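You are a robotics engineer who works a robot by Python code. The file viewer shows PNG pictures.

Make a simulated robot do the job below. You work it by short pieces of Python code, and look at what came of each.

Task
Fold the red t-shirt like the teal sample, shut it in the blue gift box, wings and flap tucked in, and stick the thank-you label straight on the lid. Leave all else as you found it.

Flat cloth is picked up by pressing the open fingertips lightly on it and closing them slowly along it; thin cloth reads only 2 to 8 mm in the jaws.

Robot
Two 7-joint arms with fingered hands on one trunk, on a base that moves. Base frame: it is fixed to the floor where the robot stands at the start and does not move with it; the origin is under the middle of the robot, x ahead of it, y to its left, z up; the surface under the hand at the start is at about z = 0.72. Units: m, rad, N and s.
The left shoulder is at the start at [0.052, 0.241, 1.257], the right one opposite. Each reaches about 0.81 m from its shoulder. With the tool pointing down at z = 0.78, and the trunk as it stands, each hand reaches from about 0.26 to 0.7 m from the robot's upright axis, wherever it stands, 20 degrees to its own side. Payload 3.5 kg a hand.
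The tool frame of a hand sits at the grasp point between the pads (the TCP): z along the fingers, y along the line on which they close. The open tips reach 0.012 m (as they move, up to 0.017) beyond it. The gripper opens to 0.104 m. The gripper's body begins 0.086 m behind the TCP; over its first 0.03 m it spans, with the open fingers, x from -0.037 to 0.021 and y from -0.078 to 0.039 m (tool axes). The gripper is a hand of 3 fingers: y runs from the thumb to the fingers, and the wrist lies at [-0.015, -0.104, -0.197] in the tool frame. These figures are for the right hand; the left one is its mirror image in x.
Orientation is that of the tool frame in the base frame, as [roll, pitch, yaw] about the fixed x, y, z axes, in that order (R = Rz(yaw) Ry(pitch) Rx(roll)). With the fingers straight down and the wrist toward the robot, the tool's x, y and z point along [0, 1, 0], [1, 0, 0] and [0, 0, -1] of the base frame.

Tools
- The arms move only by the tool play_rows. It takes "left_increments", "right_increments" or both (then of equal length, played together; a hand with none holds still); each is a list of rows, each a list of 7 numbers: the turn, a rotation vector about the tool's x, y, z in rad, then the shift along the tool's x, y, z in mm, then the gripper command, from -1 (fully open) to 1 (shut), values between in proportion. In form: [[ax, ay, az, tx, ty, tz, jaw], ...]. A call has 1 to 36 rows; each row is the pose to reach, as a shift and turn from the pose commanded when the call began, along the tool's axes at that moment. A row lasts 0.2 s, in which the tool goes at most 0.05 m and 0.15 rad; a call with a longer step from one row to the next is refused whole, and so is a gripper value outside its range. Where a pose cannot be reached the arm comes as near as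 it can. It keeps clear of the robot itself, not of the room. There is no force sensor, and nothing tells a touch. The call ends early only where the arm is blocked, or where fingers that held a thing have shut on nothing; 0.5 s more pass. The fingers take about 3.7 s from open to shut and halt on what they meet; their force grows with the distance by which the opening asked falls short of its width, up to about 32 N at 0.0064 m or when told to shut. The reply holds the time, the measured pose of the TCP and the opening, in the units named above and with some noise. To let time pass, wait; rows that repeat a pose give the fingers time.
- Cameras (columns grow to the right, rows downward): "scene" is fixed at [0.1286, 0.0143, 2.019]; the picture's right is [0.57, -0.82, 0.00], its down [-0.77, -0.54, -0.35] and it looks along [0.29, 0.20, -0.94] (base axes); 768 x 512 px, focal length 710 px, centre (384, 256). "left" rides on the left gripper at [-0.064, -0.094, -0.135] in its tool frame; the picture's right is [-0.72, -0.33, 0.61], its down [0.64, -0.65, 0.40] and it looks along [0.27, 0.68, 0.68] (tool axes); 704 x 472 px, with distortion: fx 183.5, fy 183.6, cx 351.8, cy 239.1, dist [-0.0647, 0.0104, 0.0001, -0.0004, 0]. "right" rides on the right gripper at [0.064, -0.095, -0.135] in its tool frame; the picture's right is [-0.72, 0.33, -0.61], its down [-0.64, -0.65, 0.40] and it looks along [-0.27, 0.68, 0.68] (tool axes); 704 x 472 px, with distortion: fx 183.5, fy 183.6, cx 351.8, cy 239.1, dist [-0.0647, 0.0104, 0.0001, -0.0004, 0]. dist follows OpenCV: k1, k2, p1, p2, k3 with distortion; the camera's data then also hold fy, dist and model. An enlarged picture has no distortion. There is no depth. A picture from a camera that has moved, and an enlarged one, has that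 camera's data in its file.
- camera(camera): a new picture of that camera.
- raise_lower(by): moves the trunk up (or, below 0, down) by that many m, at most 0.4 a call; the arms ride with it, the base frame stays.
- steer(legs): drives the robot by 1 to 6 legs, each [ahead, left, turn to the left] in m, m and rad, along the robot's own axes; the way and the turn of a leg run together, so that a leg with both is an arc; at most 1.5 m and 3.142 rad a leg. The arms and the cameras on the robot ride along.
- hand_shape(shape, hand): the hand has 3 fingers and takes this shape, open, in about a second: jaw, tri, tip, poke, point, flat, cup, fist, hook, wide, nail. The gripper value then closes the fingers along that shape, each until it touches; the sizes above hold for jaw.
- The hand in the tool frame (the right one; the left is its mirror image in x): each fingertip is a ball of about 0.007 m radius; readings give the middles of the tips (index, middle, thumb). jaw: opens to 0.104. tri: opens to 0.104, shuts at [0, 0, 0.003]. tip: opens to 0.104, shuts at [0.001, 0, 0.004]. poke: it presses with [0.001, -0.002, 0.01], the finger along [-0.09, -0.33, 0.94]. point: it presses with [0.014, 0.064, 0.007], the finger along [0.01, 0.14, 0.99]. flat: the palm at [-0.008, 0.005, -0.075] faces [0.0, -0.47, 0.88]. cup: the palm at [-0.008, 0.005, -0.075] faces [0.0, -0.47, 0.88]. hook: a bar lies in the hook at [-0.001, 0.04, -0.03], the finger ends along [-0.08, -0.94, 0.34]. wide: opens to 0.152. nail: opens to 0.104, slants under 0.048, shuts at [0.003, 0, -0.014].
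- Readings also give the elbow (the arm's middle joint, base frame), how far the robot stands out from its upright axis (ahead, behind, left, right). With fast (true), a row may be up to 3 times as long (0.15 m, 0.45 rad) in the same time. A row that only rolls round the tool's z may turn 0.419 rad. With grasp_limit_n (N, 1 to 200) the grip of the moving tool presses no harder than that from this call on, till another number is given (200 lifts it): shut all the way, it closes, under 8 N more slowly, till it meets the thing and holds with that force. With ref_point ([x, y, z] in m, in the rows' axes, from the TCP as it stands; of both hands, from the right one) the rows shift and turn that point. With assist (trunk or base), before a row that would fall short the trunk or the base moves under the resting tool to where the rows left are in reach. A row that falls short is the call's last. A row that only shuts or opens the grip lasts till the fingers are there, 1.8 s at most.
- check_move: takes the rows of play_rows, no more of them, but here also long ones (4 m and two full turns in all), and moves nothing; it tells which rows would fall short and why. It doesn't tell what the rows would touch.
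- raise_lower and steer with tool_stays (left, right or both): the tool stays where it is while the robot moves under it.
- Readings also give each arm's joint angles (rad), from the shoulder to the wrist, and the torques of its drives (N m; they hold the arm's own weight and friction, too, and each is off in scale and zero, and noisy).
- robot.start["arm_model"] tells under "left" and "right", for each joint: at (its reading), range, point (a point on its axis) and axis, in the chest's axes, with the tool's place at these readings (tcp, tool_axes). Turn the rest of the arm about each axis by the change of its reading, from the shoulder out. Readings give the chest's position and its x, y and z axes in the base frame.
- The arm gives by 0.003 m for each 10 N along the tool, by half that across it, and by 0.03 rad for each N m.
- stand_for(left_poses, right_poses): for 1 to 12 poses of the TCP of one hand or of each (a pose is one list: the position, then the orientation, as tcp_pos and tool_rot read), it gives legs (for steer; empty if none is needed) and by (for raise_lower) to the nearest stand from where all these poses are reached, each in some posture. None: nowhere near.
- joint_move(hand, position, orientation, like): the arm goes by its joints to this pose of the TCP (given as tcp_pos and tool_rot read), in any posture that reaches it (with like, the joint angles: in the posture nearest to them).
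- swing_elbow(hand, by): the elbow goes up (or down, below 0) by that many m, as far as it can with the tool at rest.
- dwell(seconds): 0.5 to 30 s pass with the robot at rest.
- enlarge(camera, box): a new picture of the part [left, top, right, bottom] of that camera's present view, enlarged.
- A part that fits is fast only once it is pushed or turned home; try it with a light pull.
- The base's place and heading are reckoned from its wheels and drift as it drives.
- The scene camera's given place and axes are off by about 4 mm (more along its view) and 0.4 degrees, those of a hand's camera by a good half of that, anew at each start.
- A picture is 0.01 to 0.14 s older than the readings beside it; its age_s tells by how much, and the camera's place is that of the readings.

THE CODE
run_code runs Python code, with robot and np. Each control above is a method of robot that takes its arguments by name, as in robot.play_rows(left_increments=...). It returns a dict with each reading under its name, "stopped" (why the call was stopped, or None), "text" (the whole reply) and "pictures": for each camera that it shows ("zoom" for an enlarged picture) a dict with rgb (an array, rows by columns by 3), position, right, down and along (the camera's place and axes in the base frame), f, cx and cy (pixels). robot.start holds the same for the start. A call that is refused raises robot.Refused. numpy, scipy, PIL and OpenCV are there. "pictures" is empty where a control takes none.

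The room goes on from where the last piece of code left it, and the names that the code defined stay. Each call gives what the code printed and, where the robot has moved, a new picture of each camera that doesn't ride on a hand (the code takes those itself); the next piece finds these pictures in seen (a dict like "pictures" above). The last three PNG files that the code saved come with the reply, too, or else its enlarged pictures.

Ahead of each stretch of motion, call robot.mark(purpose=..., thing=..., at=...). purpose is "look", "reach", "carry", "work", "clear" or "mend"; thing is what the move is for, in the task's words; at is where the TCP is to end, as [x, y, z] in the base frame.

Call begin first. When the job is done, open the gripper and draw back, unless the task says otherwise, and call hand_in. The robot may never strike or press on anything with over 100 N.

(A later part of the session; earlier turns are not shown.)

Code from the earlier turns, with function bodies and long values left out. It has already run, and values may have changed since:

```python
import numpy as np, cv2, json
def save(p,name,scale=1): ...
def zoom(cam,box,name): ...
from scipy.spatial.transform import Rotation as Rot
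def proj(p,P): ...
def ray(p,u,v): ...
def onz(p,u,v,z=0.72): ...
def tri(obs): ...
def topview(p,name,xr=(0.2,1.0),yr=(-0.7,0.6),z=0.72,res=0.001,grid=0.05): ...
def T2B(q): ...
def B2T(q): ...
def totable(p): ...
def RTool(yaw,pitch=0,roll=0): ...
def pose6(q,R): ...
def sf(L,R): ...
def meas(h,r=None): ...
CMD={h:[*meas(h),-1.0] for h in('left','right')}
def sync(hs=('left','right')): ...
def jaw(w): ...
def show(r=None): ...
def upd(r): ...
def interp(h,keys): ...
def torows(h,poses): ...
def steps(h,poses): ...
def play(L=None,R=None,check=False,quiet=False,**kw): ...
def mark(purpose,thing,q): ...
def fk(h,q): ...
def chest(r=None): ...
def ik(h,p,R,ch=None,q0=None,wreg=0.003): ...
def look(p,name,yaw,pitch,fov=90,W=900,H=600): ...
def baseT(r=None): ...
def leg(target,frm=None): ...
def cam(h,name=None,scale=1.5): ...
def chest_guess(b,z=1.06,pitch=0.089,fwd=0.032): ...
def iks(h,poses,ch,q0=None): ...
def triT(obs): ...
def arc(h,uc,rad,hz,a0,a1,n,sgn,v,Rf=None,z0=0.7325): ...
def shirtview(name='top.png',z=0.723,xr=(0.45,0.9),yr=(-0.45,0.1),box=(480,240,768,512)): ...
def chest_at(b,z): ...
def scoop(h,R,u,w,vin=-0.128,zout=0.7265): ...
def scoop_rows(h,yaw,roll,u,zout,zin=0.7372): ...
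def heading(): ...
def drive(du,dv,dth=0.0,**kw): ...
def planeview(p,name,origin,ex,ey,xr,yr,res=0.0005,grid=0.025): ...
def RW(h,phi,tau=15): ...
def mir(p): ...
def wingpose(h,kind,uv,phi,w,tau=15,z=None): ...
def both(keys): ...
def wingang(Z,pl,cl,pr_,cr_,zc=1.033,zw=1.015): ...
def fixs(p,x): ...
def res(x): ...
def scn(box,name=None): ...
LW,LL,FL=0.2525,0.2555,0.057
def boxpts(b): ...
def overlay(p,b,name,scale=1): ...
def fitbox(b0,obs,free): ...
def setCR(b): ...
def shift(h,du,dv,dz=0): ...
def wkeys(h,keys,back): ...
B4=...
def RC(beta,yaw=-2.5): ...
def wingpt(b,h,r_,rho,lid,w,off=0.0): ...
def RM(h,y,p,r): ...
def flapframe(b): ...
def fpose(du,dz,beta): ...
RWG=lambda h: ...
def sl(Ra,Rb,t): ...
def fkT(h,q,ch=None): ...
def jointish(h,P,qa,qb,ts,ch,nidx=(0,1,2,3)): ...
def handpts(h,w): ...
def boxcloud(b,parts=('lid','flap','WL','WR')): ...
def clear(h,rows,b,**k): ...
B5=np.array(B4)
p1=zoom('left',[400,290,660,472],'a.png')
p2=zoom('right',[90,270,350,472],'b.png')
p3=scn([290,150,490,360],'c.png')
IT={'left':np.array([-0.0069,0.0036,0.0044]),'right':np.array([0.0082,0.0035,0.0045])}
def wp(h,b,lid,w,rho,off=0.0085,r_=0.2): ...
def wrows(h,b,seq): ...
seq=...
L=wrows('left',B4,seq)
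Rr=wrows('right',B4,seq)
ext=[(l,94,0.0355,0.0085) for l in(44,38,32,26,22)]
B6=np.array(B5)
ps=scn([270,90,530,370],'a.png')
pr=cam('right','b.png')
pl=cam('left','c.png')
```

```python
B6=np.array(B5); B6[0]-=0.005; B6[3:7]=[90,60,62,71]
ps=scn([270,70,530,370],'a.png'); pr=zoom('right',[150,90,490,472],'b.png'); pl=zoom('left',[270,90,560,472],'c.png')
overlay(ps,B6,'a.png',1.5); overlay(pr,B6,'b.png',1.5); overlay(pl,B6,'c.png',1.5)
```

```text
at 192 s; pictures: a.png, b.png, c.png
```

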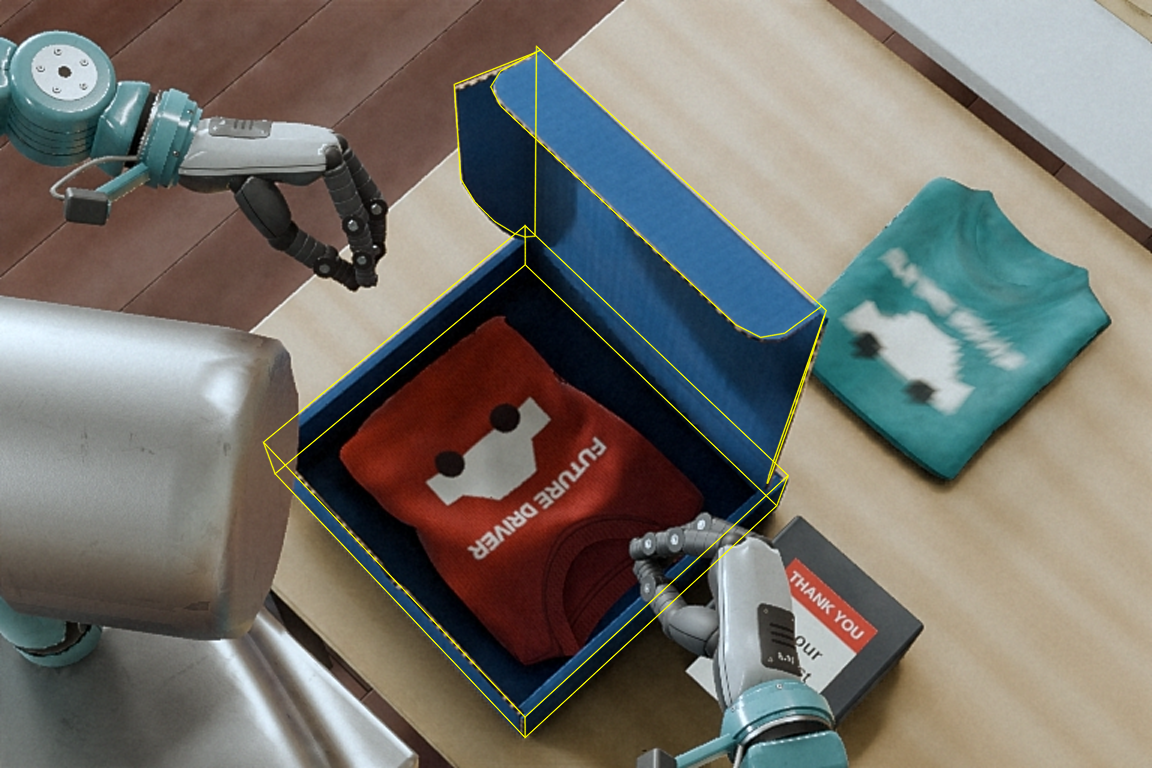

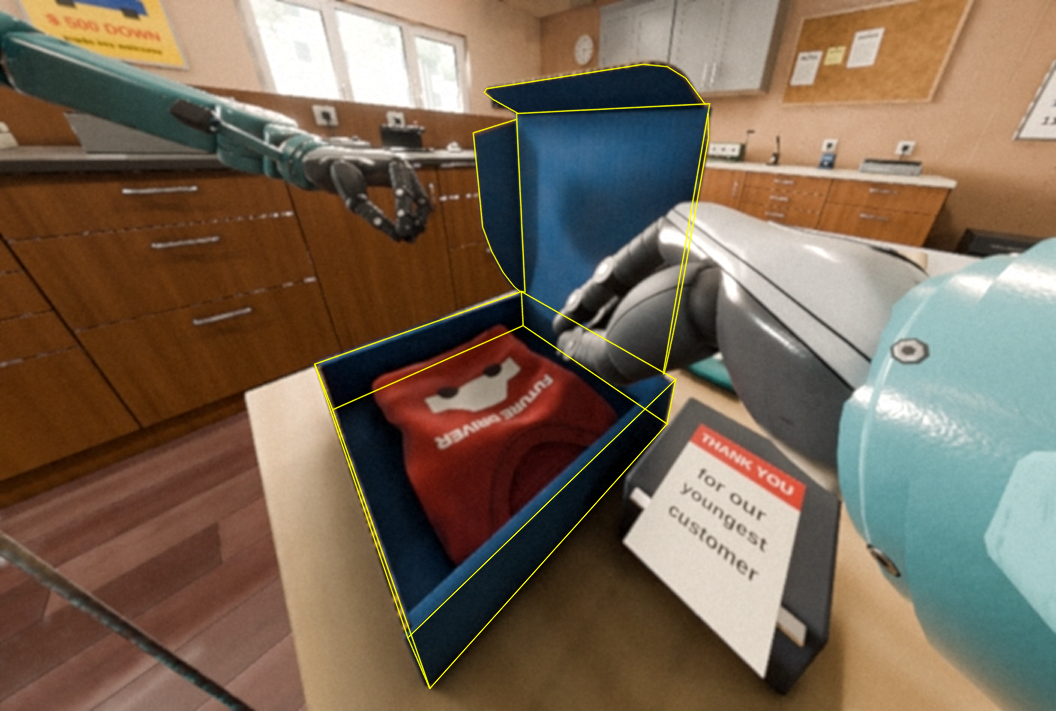

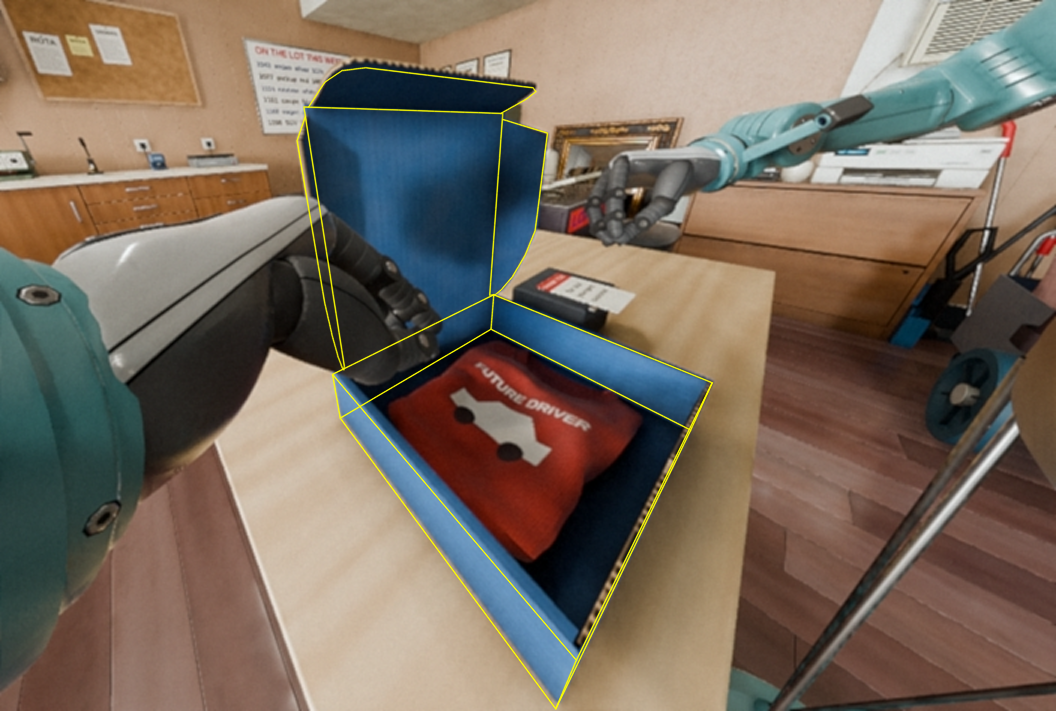

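```python
B6[6]=70
def lidframe(b,lid):
    Rz=Rot.from_euler('z',np.radians(b[2])).as_matrix(); a=np.radians(lid)
    return Rz@np.array([-np.cos(a),0,np.sin(a)]),Rz@np.array([-np.sin(a),0,-np.cos(a)]),Rz@np.array([0,1.,0]),np.array([b[0],b[1],0.786])
def G1R(h,b,lid):
    e,n,Y,o=lidframe(b,lid); i=-Y if h=='left' else Y
    y=-0.8*n+0.58*i+0.1*e; y/=np.linalg.norm(y); z=0.42*n+0.68*i-0.58*e; z-=y*(z@y); z/=np.linalg.norm(z)
    return np.stack([np.cross(y,z),y,z],1)
WG=0.046
def G1(h,b,lid,w,rho=0.036,off=0.0085,r_=0.195,op=WG):
    R=G1R(h,b,lid); t=WG/2+0.0075
    return wingpt(b,h,r_,rho,lid,w,off)-R@np.array([0,-t,0.003]),R,jaw(op)
for h in('left','right'):
    e,n,Y,o=lidframe(B6,90)
    for w,rho in((60,0.040),(95,0.036)):
        p,R,j=G1(h,B6,90,w,rho); P=p+handpts(h,WG)@R.T-o
        print(h,w,'(r,n,Y) index',np.round([P[0]@e,P[0]@n,P[0]@Y],3),'middle',np.round([P[15]@e,P[15]@n,P[15]@Y],3),'thumb',np.round([P[30]@e,P[30]@n,P[30]@Y],3),'iDIP',np.round([P[4]@n,P[4]@Y],3),'mDIP',np.round([P[19]@n,P[19]@Y],3))
    iks(h,[G1(h,B6,l,95)[:2] for l in(90,70,50,35,22)],chest())
    p,R,j=G1(h,B6,22,95); sg=np.array([1 if h=='right' else -1,1,1])
    print(np.round([p+R@(np.array(x)*sg) for x in([0,-0.042,-0.055],[-0.037,-0.078,-0.086],[0.021,-0.078,-0.086],[-0.037,-0.078,-0.116],[0.064,-0.095,-0.135],[-0.015,-0.104,-0.197])],3))
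```

```text
left 60 (r,n,Y) index [ 0.205 -0.016  0.115] middle [ 0.192 -0.023  0.122] thumb [0.195 0.03  0.154] iDIP [-0.029  0.115] mDIP [-0.036  0.123]
left 95 (r,n,Y) index [ 0.205 -0.01   0.093] middle [ 0.192 -0.017  0.1  ] thumb [0.195 0.037 0.132] iDIP [-0.022  0.093] mDIP [-0.029  0.101]
l [0.587 0.48  0.986] q [ 1.22  0.78 -1.13  1.28  2.33 -1.1  -0.29] e 0.000 0.001 elbow [0.33 0.76 1.09]
l [0.52  0.483 0.97 ] q [ 0.95  1.05 -1.01  1.76  2.34 -0.77 -0.58] e 0.000 0.000 elbow [0.26 0.82 1.09]
l [0.461 0.486 0.932] q [ 0.46  1.17 -0.75  2.    2.49 -0.56 -1.18] e 0.000 0.001 elbow [0.18 0.84 1.07]
l [0.428 0.487 0.892] q [ 0.03  1.07 -0.45  2.01  2.56 -0.6  -1.69] e 0.000 0.000 elbow [0.13 0.82 1.03]
l [0.409 0.488 0.851] q [-0.15  0.89 -0.33  1.89  2.56 -0.76 -2.07] e 0.000 0.000 elbow [0.09 0.79 0.99]
[[0.382 0.552 0.852]
 [0.398 0.609 0.846]
 [0.345 0.587 0.841]
 [0.387 0.631 0.864]
 [0.285 0.615 0.854]
 [0.334 0.695 0.892]]
right 60 (r,n,Y) index [ 0.205 -0.016 -0.115] middle [ 0.192 -0.023 -0.122] thumb [ 0.195  0.03  -0.154] iDIP [-0.029 -0.115] mDIP [-0.036 -0.123]
right 95 (r,n,Y) index [ 0.205 -0.01  -0.093] middle [ 0.192 -0.017 -0.1  ] thumb [ 0.195  0.037 -0.132] iDIP [-0.022 -0.093] mDIP [-0.029 -0.101]
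r [0.577 0.249 0.986] q [ 0.88  0.67 -0.67  1.59  1.8  -1.03  0.14] e 0.000 0.001 elbow [ 0.33 -0.08  1.02]
r [0.509 0.252 0.97 ] q [ 0.58  0.83 -0.6   2.02  1.62 -0.74  0.03] e 0.000 0.000 elbow [ 0.26 -0.13  1.01]
r [0.451 0.254 0.932] q [ 0.24  0.93 -0.58  2.23  1.5  -0.4  -0.33] e 0.000 0.000 elbow [ 0.19 -0.15  1.  ]
r [0.418 0.256 0.892] q [-0.11  0.76 -0.4   2.22  1.73 -0.4  -1.08] e 0.000 0.001 elbow [ 0.12 -0.12  0.97]
r [0.399 0.257 0.851] q [-0.32  0.49 -0.24  2.09  1.95 -0.63 -1.74] e 0.000 0.001 elbow [ 0.05 -0.06  0.94]
[[0.366 0.196 0.852]
 [0.377 0.137 0.846]
 [0.326 0.164 0.841]
 [0.365 0.117 0.864]
 [0.264 0.142 0.854]
 [0.306 0.058 0.892]]
at 192 s; pictures: none, as the robot has not moved
```

```python
RW_={}
for h in('left','right'):
    e,n,Y,o=lidframe(B6,90); out=Y if h=='left' else -Y
    w0=60 if h=='left' else 62
    p0,R,j=G1(h,B6,90,w0,0.040); Ra=CMD[h][1]
    K=[(4,p0+out*0.052+n*0.085-e*0.035,sl(Ra,R,0.45),jaw(0.022)),(8,p0+out*0.048+n*0.012-e*0.003,sl(Ra,R,0.92),jaw(WG)),(10,p0+out*0.018-n*0.002,R,None),(12,p0,R,None),
       (14,*G1(h,B6,90,78,0.038)),(17,*G1(h,B6,89,97,0.036))]
    RW_[h]=interp(h,K); print(h,clear(h,RW_[h],B6))
ext={h:[G1(h,B6,l,97) for l in(84,78,72,66,60,54,48,42,36,30,26,22)] for h in RW_}
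c=play(RW_['left']+ext['left'],RW_['right']+ext['right'],check=True)
```

```text
left [47 40 33 23 14 15 22 26 19 11  8  0 -6 -7 -8 -7 -7]
right [43 38 33 23 13 12 20 25 18  9  8  0 -5 -6 -6 -6 -6]
left max step [0.025 0.105] rows 29
right max step [0.025 0.105] rows 29
every row is in reach
left fingertips at the last pose, as now bent (base frame): [[0.476, 0.408, 0.849], [0.493, 0.413, 0.849], [0.482, 0.416, 0.844]]
right fingertips at the last pose, as now bent (base frame): [[0.433, 0.199, 0.85], [0.446, 0.187, 0.851], [0.435, 0.189, 0.845]]
at 192 s; pictures: scene
```

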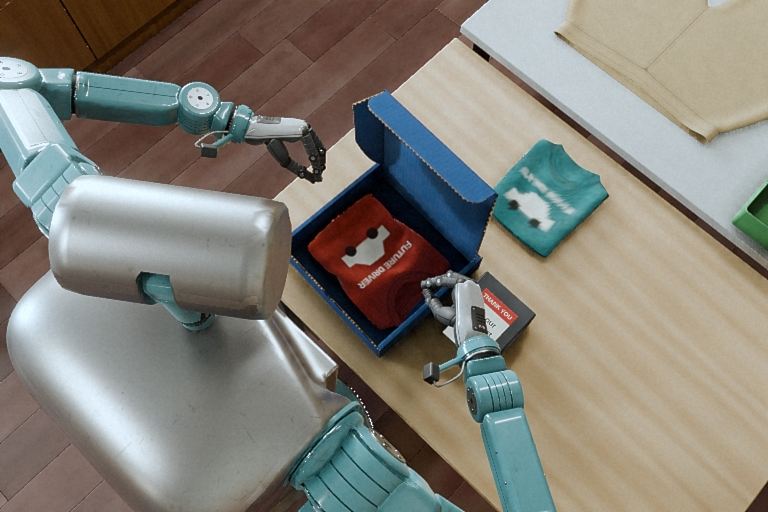

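```python
mark('mend','wings and lid of the blue gift box',RW_['right'][-1][0]); r=play(RW_['left'],RW_['right'])
B7=np.array(B6); B7[3:7]=[89,92,92,70]
ps=scn([280,40,540,300],'a.png'); pr=zoom('right',[190,130,490,400],'b.png'); pl=zoom('left',[230,130,530,400],'c.png')
overlay(ps,B7,'a.png',1.5); overlay(pr,B7,'b.png',1.5); overlay(pl,B7,'c.png',1.5)
```

```text
t 196.2 stopped None base [0.1178, 0.3062, -0.135] chestT [0.1158 0.3236 1.195 ] ax [0.9819, -0.1314, -0.1364]
left pos [0.5835 0.4795 0.9833] err mm [ 0.   0.3 -2.3] rot err [ 0.002 -0.003 -0.005] w 0.0456 elbow [0.329 0.76  1.076]
    q [1.124, 0.759, -0.972, 1.3, 2.211, -1.141, -0.246] tau [11.63, 1.29, 5.05, 3.02, 1.0, 0.46, 0.19] tips [[-0.006, 0.0301, 0.0038], [0.0119, 0.0304, 0.0031], [0.002, -0.0319, 0.0038]]
right pos [0.574  0.2499 0.9842] err mm [ 0.7 -0.4 -1.4] rot err [ 0.004 -0.     0.   ] w 0.0467 elbow [ 0.34  -0.113  1.076]
    q [1.107, 0.815, -1.072, 1.604, 2.077, -0.794, 0.024] tau [11.94, 1.22, 5.32, 2.45, 0.68, 0.83, 0.03] tips [[0.0054, 0.0298, 0.0038], [-0.0114, 0.0299, 0.0042], [-0.0004, -0.0323, 0.0018]]
at 196 s; pictures: scene, a.png, b.png, c.png
```

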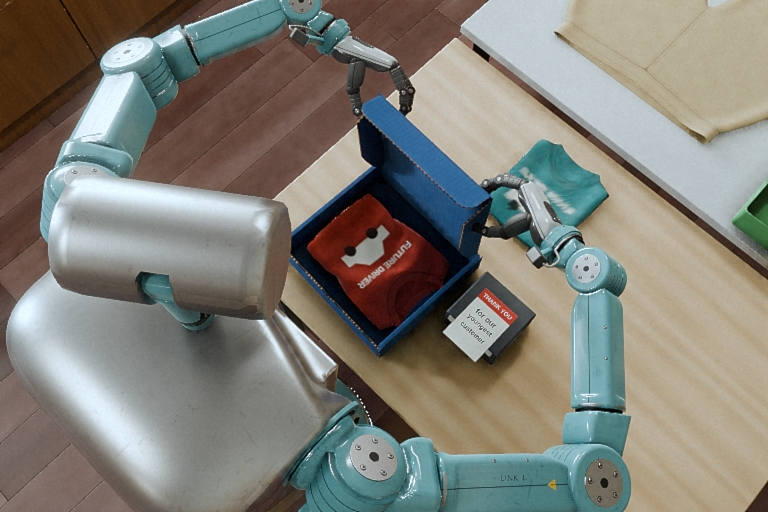

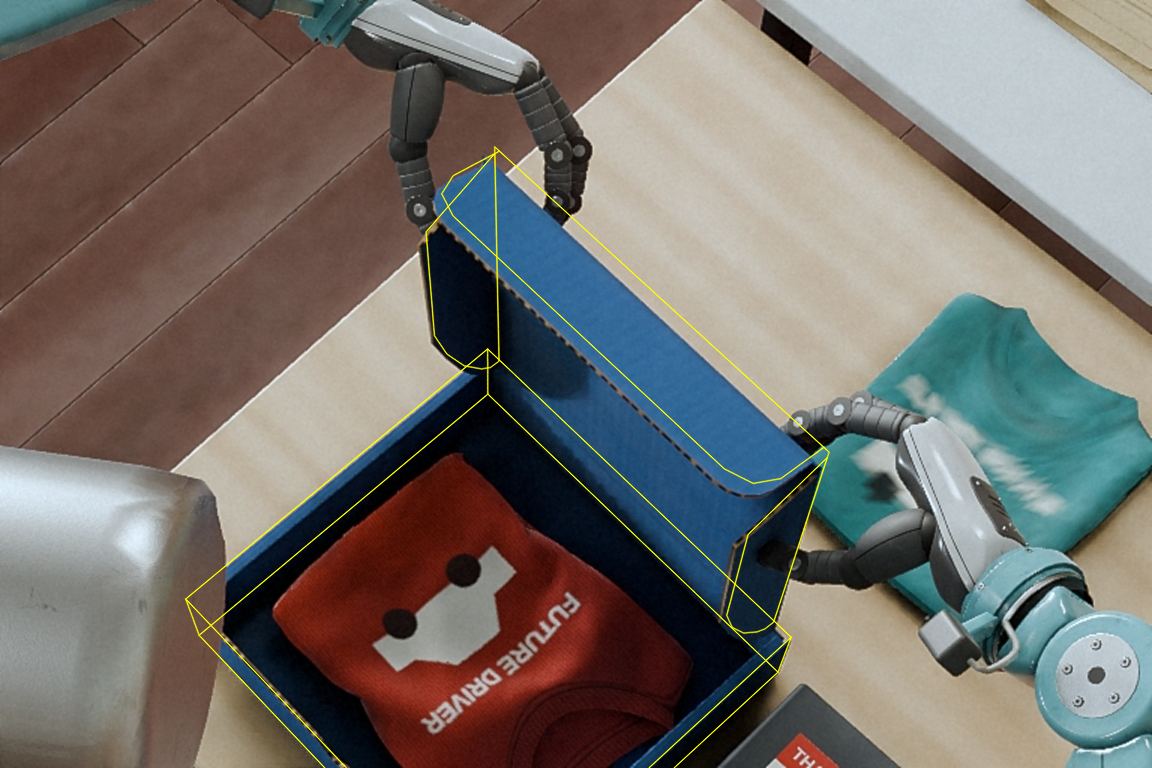

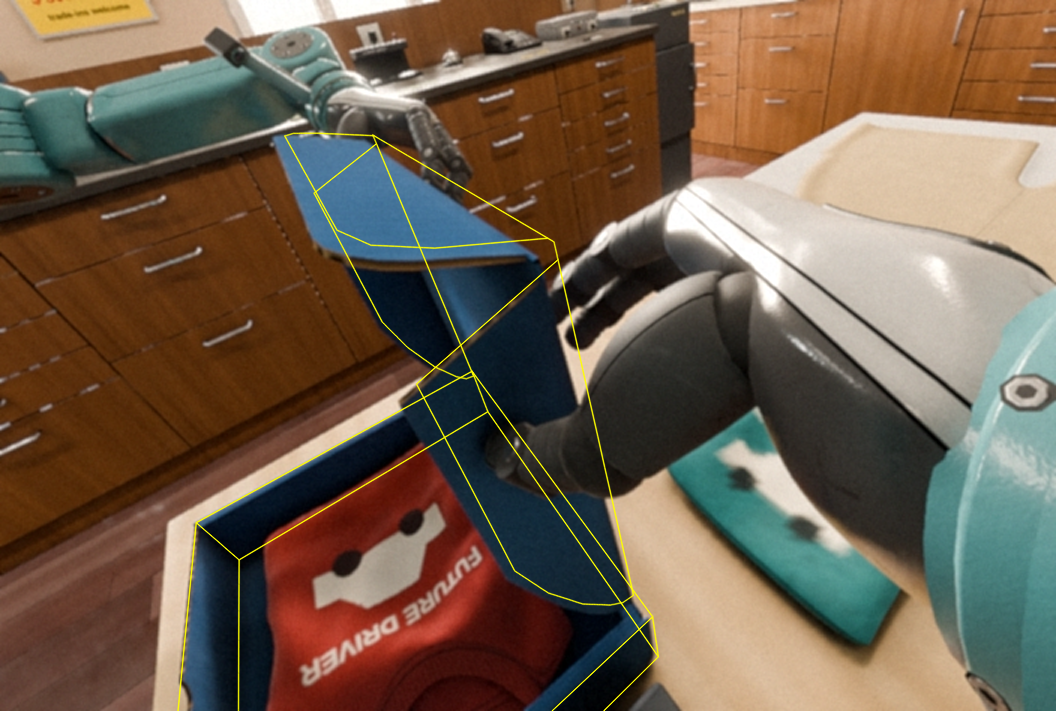

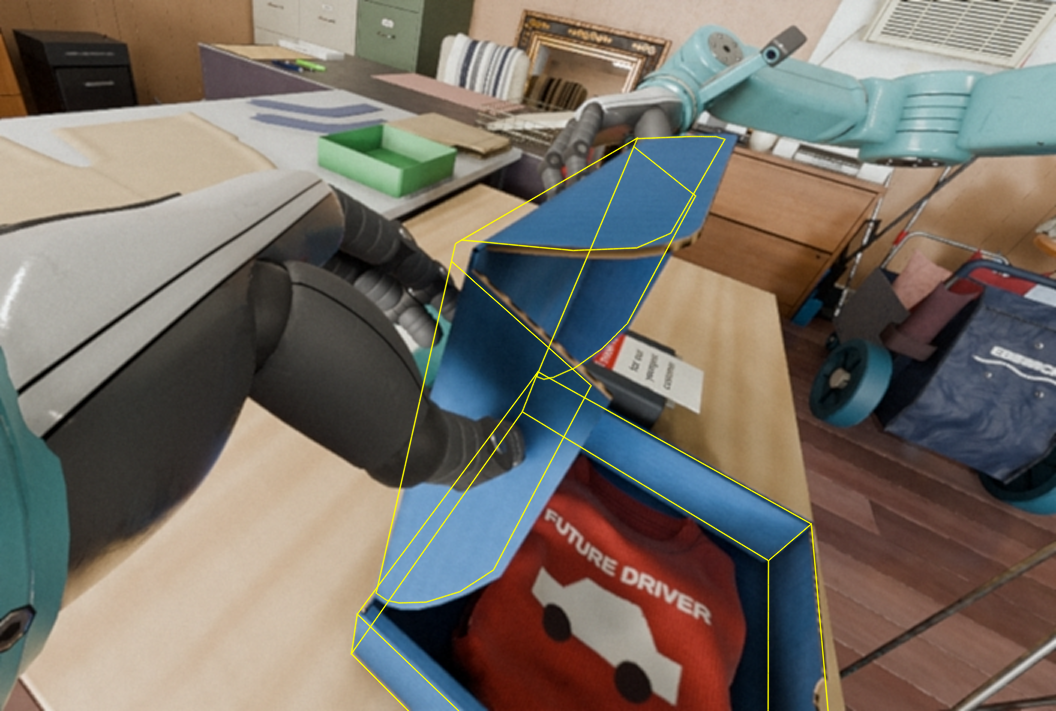

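```python
E={h:[G1(h,B6,l,96,r_=rr) for l,rr in((86,0.1945),(81,0.194),(75,0.193),(69,0.192),(63,0.192),(58,0.192),(54,0.192),(52,0.192))] for h in('left','right')}
mark('work','wings and lid of the blue gift box',E['right'][-1][0]); r=play(E['left'],E['right'])
B7[3]=52
ps=scn([270,90,530,370],'a.png'); pr=zoom('right',[190,160,490,430],'b.png'); pl=zoom('left',[230,160,530,430],'c.png')
overlay(ps,B7,'a.png',1.5); overlay(pr,B7,'b.png',1.5); overlay(pl,B7,'c.png',1.5)
```

```text
t 198.7 stopped None base [0.1178, 0.3062, -0.135] chestT [0.1157 0.3236 1.1945] ax [0.9819, -0.1314, -0.1366]
left pos [0.4678 0.485  0.9325] err mm [-0.6  0.1 -1.9] rot err [ 0.002 -0.003 -0.004] w 0.0453 elbow [0.186 0.829 1.055]
    q [0.424, 1.114, -0.654, 1.969, 2.354, -0.618, -1.025] tau [6.23, 5.75, 4.28, 2.68, 0.42, 0.14, 0.11] tips [[-0.006, 0.0301, 0.0038], [0.0119, 0.0304, 0.0031], [0.0001, -0.0312, 0.0035]]
right pos [0.458  0.2542 0.934 ] err mm [-0.2 -0.6 -0.4] rot err [ 0.002 -0.002  0.005] w 0.0456 elbow [ 0.245 -0.174  1.071]
    q [0.735, 1.126, -1.157, 2.21, 1.607, -0.105, -0.248] tau [5.37, 4.31, 4.17, 2.0, 0.15, 0.66, -0.05] tips [[0.0054, 0.0298, 0.0038], [-0.0114, 0.0299, 0.0042], [-0.0001, -0.0308, 0.0025]]
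at 199 s; pictures: scene, a.png, b.png, c.png
```

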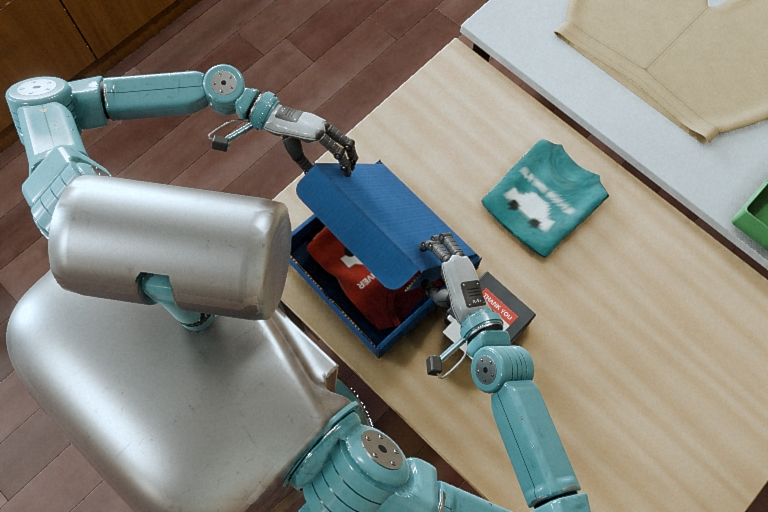

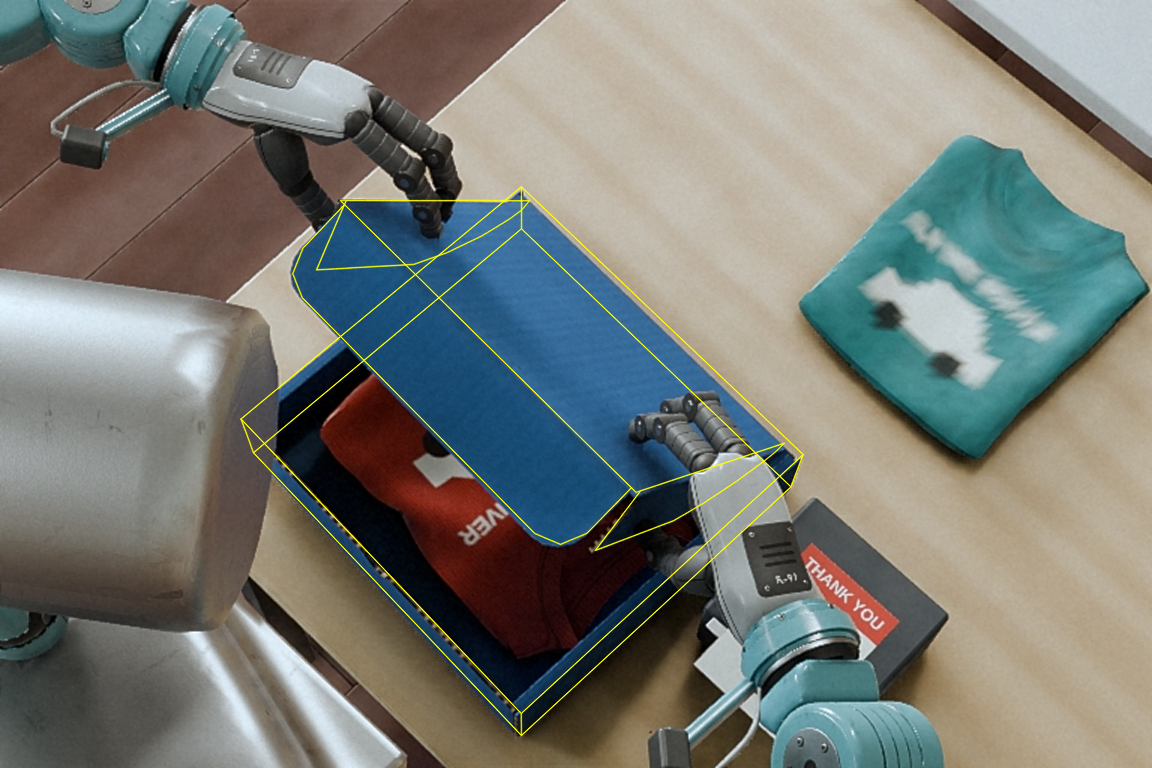

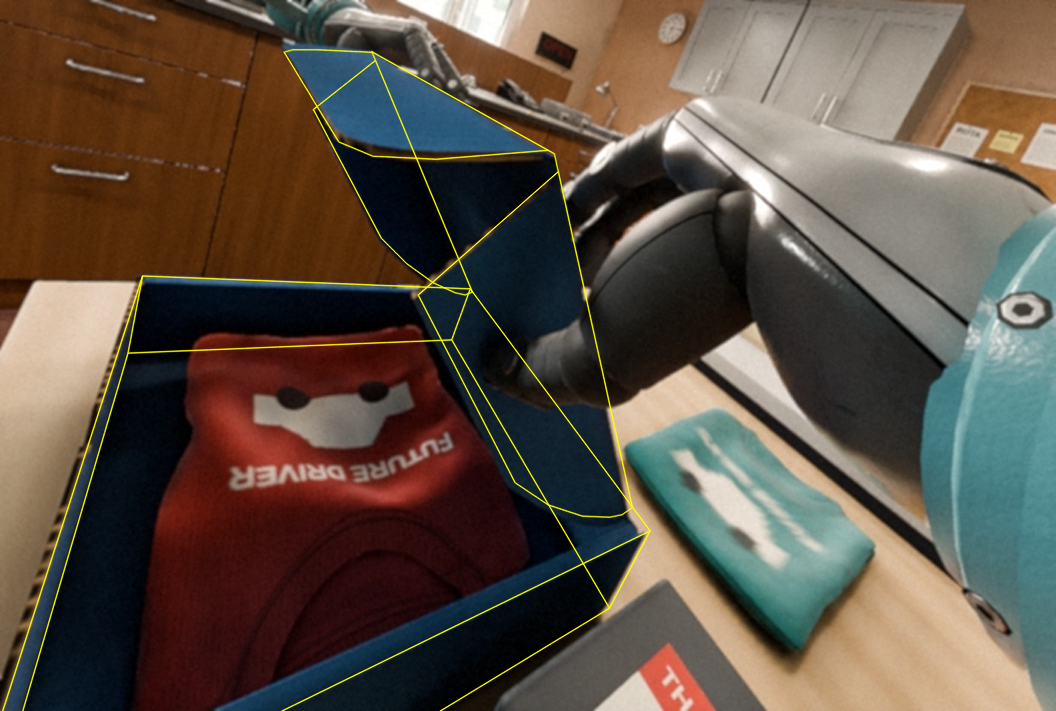

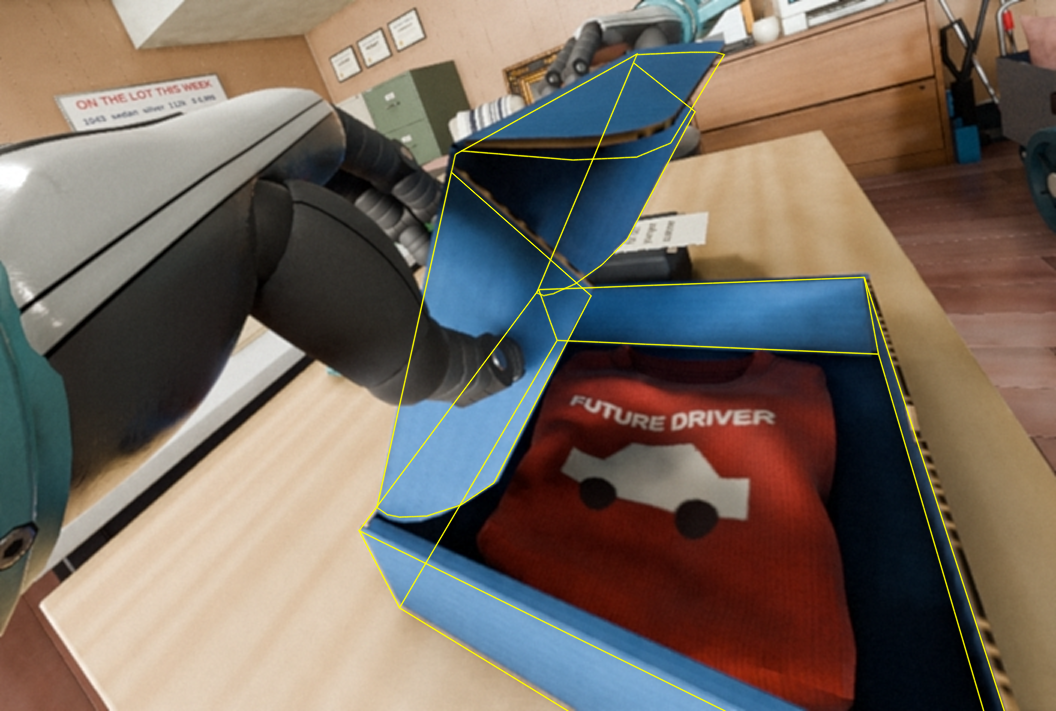

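```python
B7[0]-=0.0015
E={h:[G1(h,B7,l,w,r_=0.191) for l,w in((48,96),(42,96),(36,95),(30,95),(25,94),(21,94),(19,94))] for h in('left','right')}
r=play(E['left'],E['right'])
B7[3]=19; B7[4:6]=91
ps=scn([260,140,520,400],'a.png'); pr=zoom('right',[160,140,490,440],'b.png'); pl=zoom('left',[230,140,560,440],'c.png')
overlay(ps,B7,'a.png',1.5); overlay(pr,B7,'b.png',1.5); overlay(pl,B7,'c.png',1.5)
```

```text
t 200.6 stopped None base [0.1178, 0.3062, -0.135] chestT [0.1158 0.3235 1.1941] ax [0.9818, -0.1314, -0.137]
left pos [0.4074 0.4887 0.8377] err mm [-0.7 -0.1 -2. ] rot err [ 0.004  0.004 -0.001] w 0.0458 elbow [0.081 0.772 0.976]
    q [-0.187, 0.789, -0.262, 1.841, 2.478, -0.84, -2.096] tau [2.07, 5.17, 2.31, 4.54, 0.5, -0.32, 0.17] tips [[-0.006, 0.0301, 0.0038], [0.0119, 0.0304, 0.0031], [0.0001, -0.0312, 0.0035]]
right pos [0.3978 0.2554 0.8391] err mm [ 0.  -0.7 -0.6] rot err [0.001 0.002 0.004] w 0.0456 elbow [ 0.058 -0.062  0.94 ]
    q [-0.305, 0.52, -0.281, 2.03, 2.094, -0.607, -1.939] tau [0.45, 2.25, 0.64, 4.8, 0.44, -0.04, 0.0] tips [[0.0054, 0.0298, 0.0038], [-0.0114, 0.0299, 0.0042], [-0.0001, -0.0308, 0.0025]]
at 201 s; pictures: scene, a.png, b.png, c.png
```

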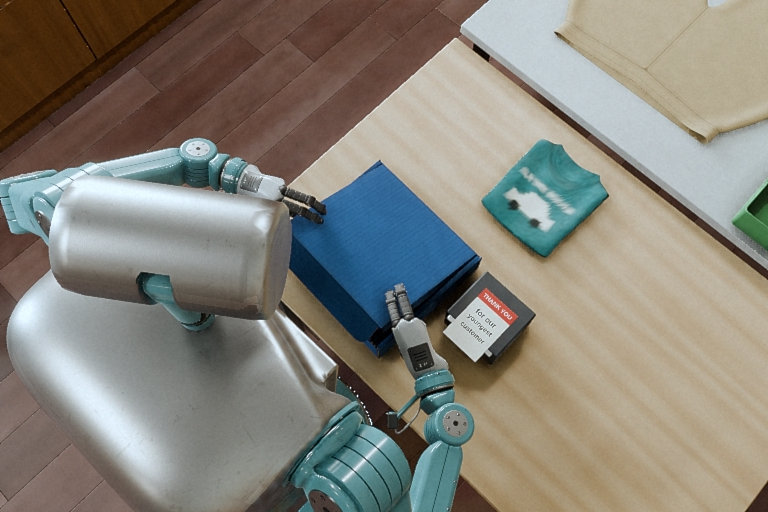

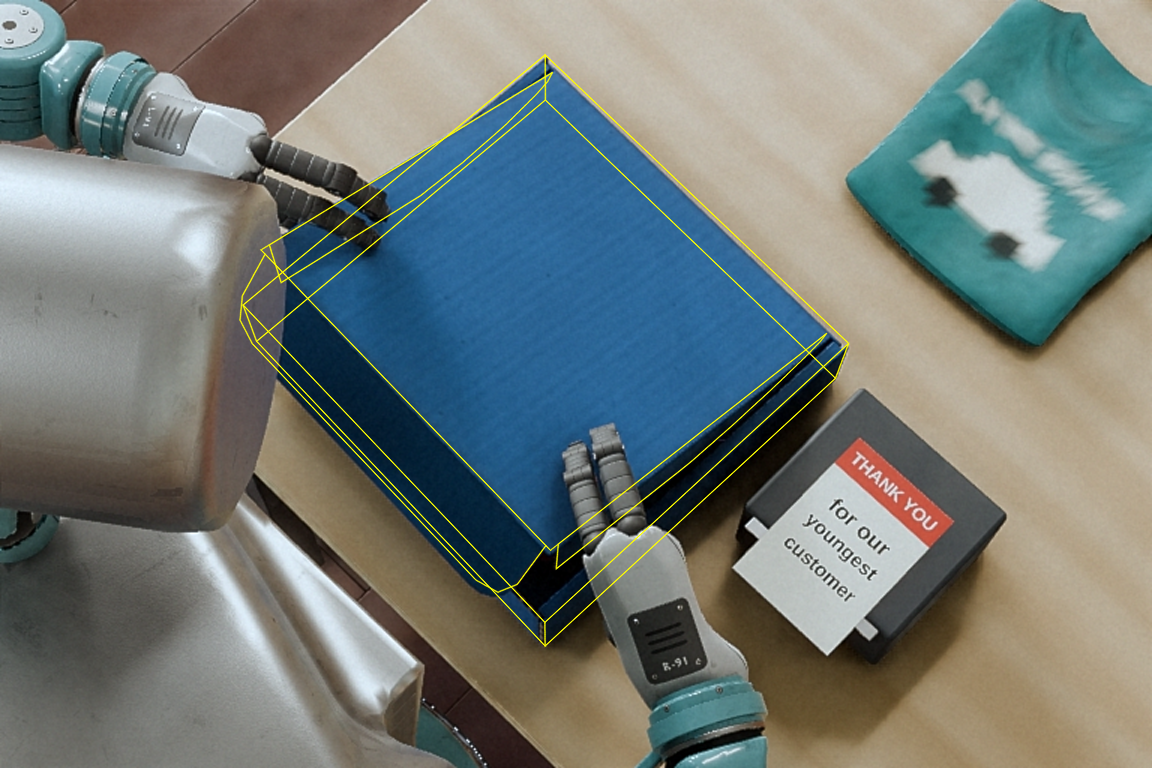

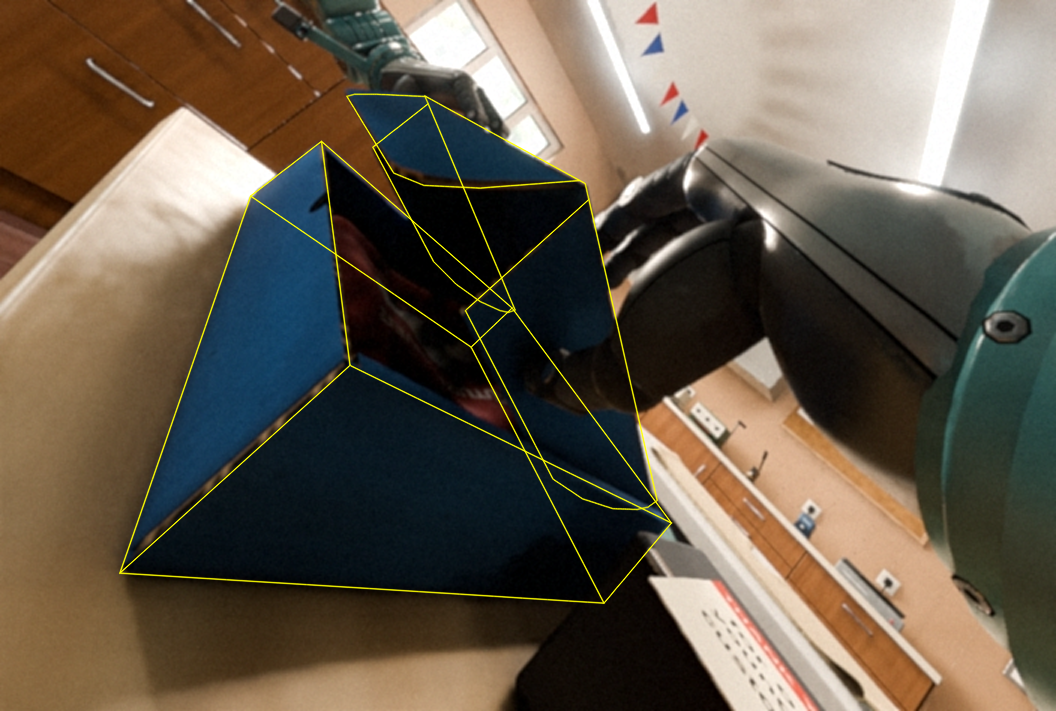

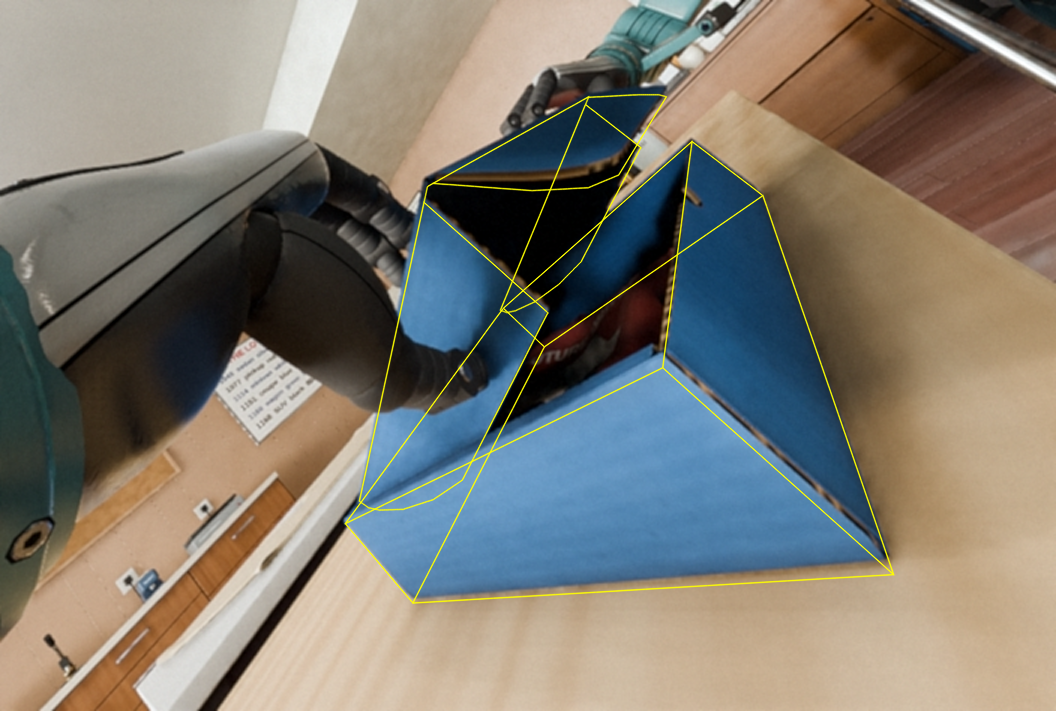

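```python
BT=np.array(B7); BT[:3]=[0.591,0.4215,0]
def flappt(b,lid,fl,rho,lat,off):
    e,n,Y,o=lidframe(b,lid); f=np.radians(fl); d=e*np.cos(f)+n*np.sin(f); m=e*np.sin(f)-n*np.cos(f)
    return o+e*LL+d*rho+m*off+Y*lat
def G2R(b,lid,yv=0.34,zz=(0.35,0.7,-0.63)):
    e,n,Y,o=lidframe(b,lid); y=-0.665*e+yv*Y-0.665*n; y/=np.linalg.norm(y); z=-zz[0]*e+zz[1]*Y-zz[2]*n; z-=y*(z@y); z/=np.linalg.norm(z)
    return np.stack([np.cross(y,z),y,z],1)
W2=0.054
def G2(b,lid,fl,rho,lat,off=0.0085,**k):
    R=G2R(b,lid,**k); return flappt(b,lid,fl,rho,lat,off)-R@np.array([0,-(W2/2+0.0075),0.003]),R,jaw(W2)
RS=RTool(-90,20,0)
for k in (dict(),dict(yv=0.45,zz=(0.2,0.8,-0.6)),dict(yv=0.2,zz=(0.2,0.9,-0.4))):
    X=[G1('right',BT,19,94,r_=0.191),G2(BT,19,70,0.035,-0.14,0.015,**k),G2(BT,19,70,0.035,-0.085,0.015,**k),G2(BT,17,102,0.03,-0.085,**k),G2(BT,8,100,0.03,-0.085,**k)]
    p,R,_=X[2]; print(k,'TCP',np.round(p,3),'wrist',np.round(p+R@[-0.015,-0.104,-0.197],3),'cam',np.round(p+R@[0.064,-0.095,-0.135],3))
    c=play([G1('left',BT,19,94,r_=0.191)]*2+[(np.array([0.55,0.52,0.87]),RS,jaw(0.03)),(np.array([0.615,0.45,0.82]),RS,jaw(0.03)),(np.array([0.61,0.44,0.763]),RS,jaw(0.03))],X,check=True)
```

```text
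{} TCP [0.345 0.346 0.868] wrist [0.249 0.167 0.96 ] cam [0.22  0.264 0.962]
left max step [0.152 0.717] rows 5
right max step [0.066 0.874] rows 5
right hand would fall short: row 3, 4, 5 (row 3: the arm would meet the robot's body; short by 0.055 m and 0.017 rad; another posture of the arm reaches the last pose; with assist the robot looks for a place from which the rows are in reach)
left fingertips at the last pose, as now bent (base frame): [[0.661, 0.308, 0.767], [0.679, 0.305, 0.767], [0.676, 0.364, 0.747]]
right fingertips at the last pose, as now bent (base frame): [[0.429, 0.298, 0.829], [0.437, 0.285, 0.821], [0.383, 0.28, 0.792]]
{'yv': 0.45, 'zz': (0.2, 0.8, -0.6)} TCP [0.344 0.349 0.867] wrist [0.284 0.149 0.946] cam [0.24  0.239 0.959]
left max step [0.152 0.717] rows 5
right max step [0.065 0.91 ] rows 5
every row is in reach
left fingertips at the last pose, as now bent (base frame): [[0.661, 0.308, 0.767], [0.679, 0.305, 0.767], [0.676, 0.364, 0.747]]
right fingertips at the last pose, as now bent (base frame): [[0.427, 0.303, 0.828], [0.437, 0.293, 0.819], [0.383, 0.28, 0.792]]
{'yv': 0.2, 'zz': (0.2, 0.9, -0.4)} TCP [0.346 0.341 0.868] wrist [0.259 0.139 0.902] cam [0.23  0.228 0.939]
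left max step [0.152 0.717] rows 5
right max step [0.066 1.045] rows 5
every row is in reach
left fingertips at the last pose, as now bent (base frame): [[0.661, 0.308, 0.767], [0.679, 0.305, 0.767], [0.676, 0.364, 0.747]]
right fingertips at the last pose, as now bent (base frame): [[0.429, 0.288, 0.832], [0.438, 0.279, 0.82], [0.383, 0.279, 0.793]]
at 201 s; pictures: scene
```

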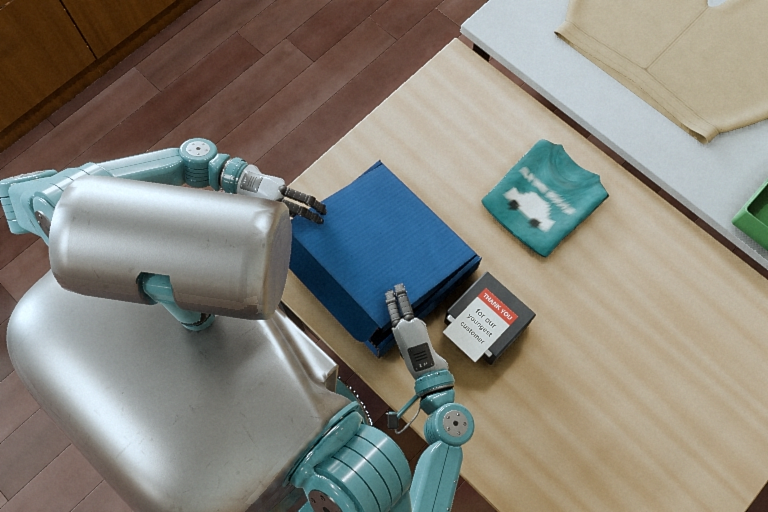

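```python
Bt=np.array(BT); Bt[1]+=0.003
E={h:[G1(h,B7+(Bt-B7)*t,19,94,r_=0.191) for t in(0.06,0.18,0.34,0.52,0.7,0.85,0.95,1.0)] for h in('left','right')}
mark('mend','slide the blue gift box back to its place',E['right'][-1][0]); r=play(E['left'],E['right'])
ps=scn([240,110,520,390],'a.png'); pr=zoom('right',[160,140,490,440],'b.png'); pl=zoom('left',[230,140,560,440],'c.png')
overlay(ps,BT,'a.png',1.5); overlay(pr,BT,'b.png',1.5); overlay(pl,BT,'c.png',1.5)
```

```text
t 202.7 stopped None base [0.1178, 0.3062, -0.135] chestT [0.1156 0.3233 1.1952] ax [0.9819, -0.1314, -0.1361]
left pos [0.4018 0.5402 0.8382] err mm [-0.6 -0.8 -1.5] rot err [ 0.002 -0.004 -0.004] w 0.0451 elbow [0.057 0.767 0.979]
    q [-0.291, 0.75, -0.051, 1.78, 2.454, -0.995, -2.056] tau [1.0, 5.86, 2.78, 4.14, 0.71, -0.37, 0.18] tips [[-0.006, 0.0301, 0.0038], [0.0119, 0.0304, 0.0031], [0.0001, -0.0312, 0.0035]]
right pos [0.4024 0.3075 0.8389] err mm [ 0.  -0.5 -0.8] rot err [0.004 0.004 0.003] w 0.0453 elbow [ 0.085 -0.045  0.924]
    q [-0.18, 0.476, -0.447, 2.0, 1.962, -0.529, -1.843] tau [1.1, 1.36, -0.18, 4.36, 0.55, -0.41, 0.09] tips [[0.0054, 0.0298, 0.0038], [-0.0114, 0.0299, 0.0042], [-0.0001, -0.0308, 0.0025]]
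at 203 s; pictures: scene, a.png, b.png, c.png
```

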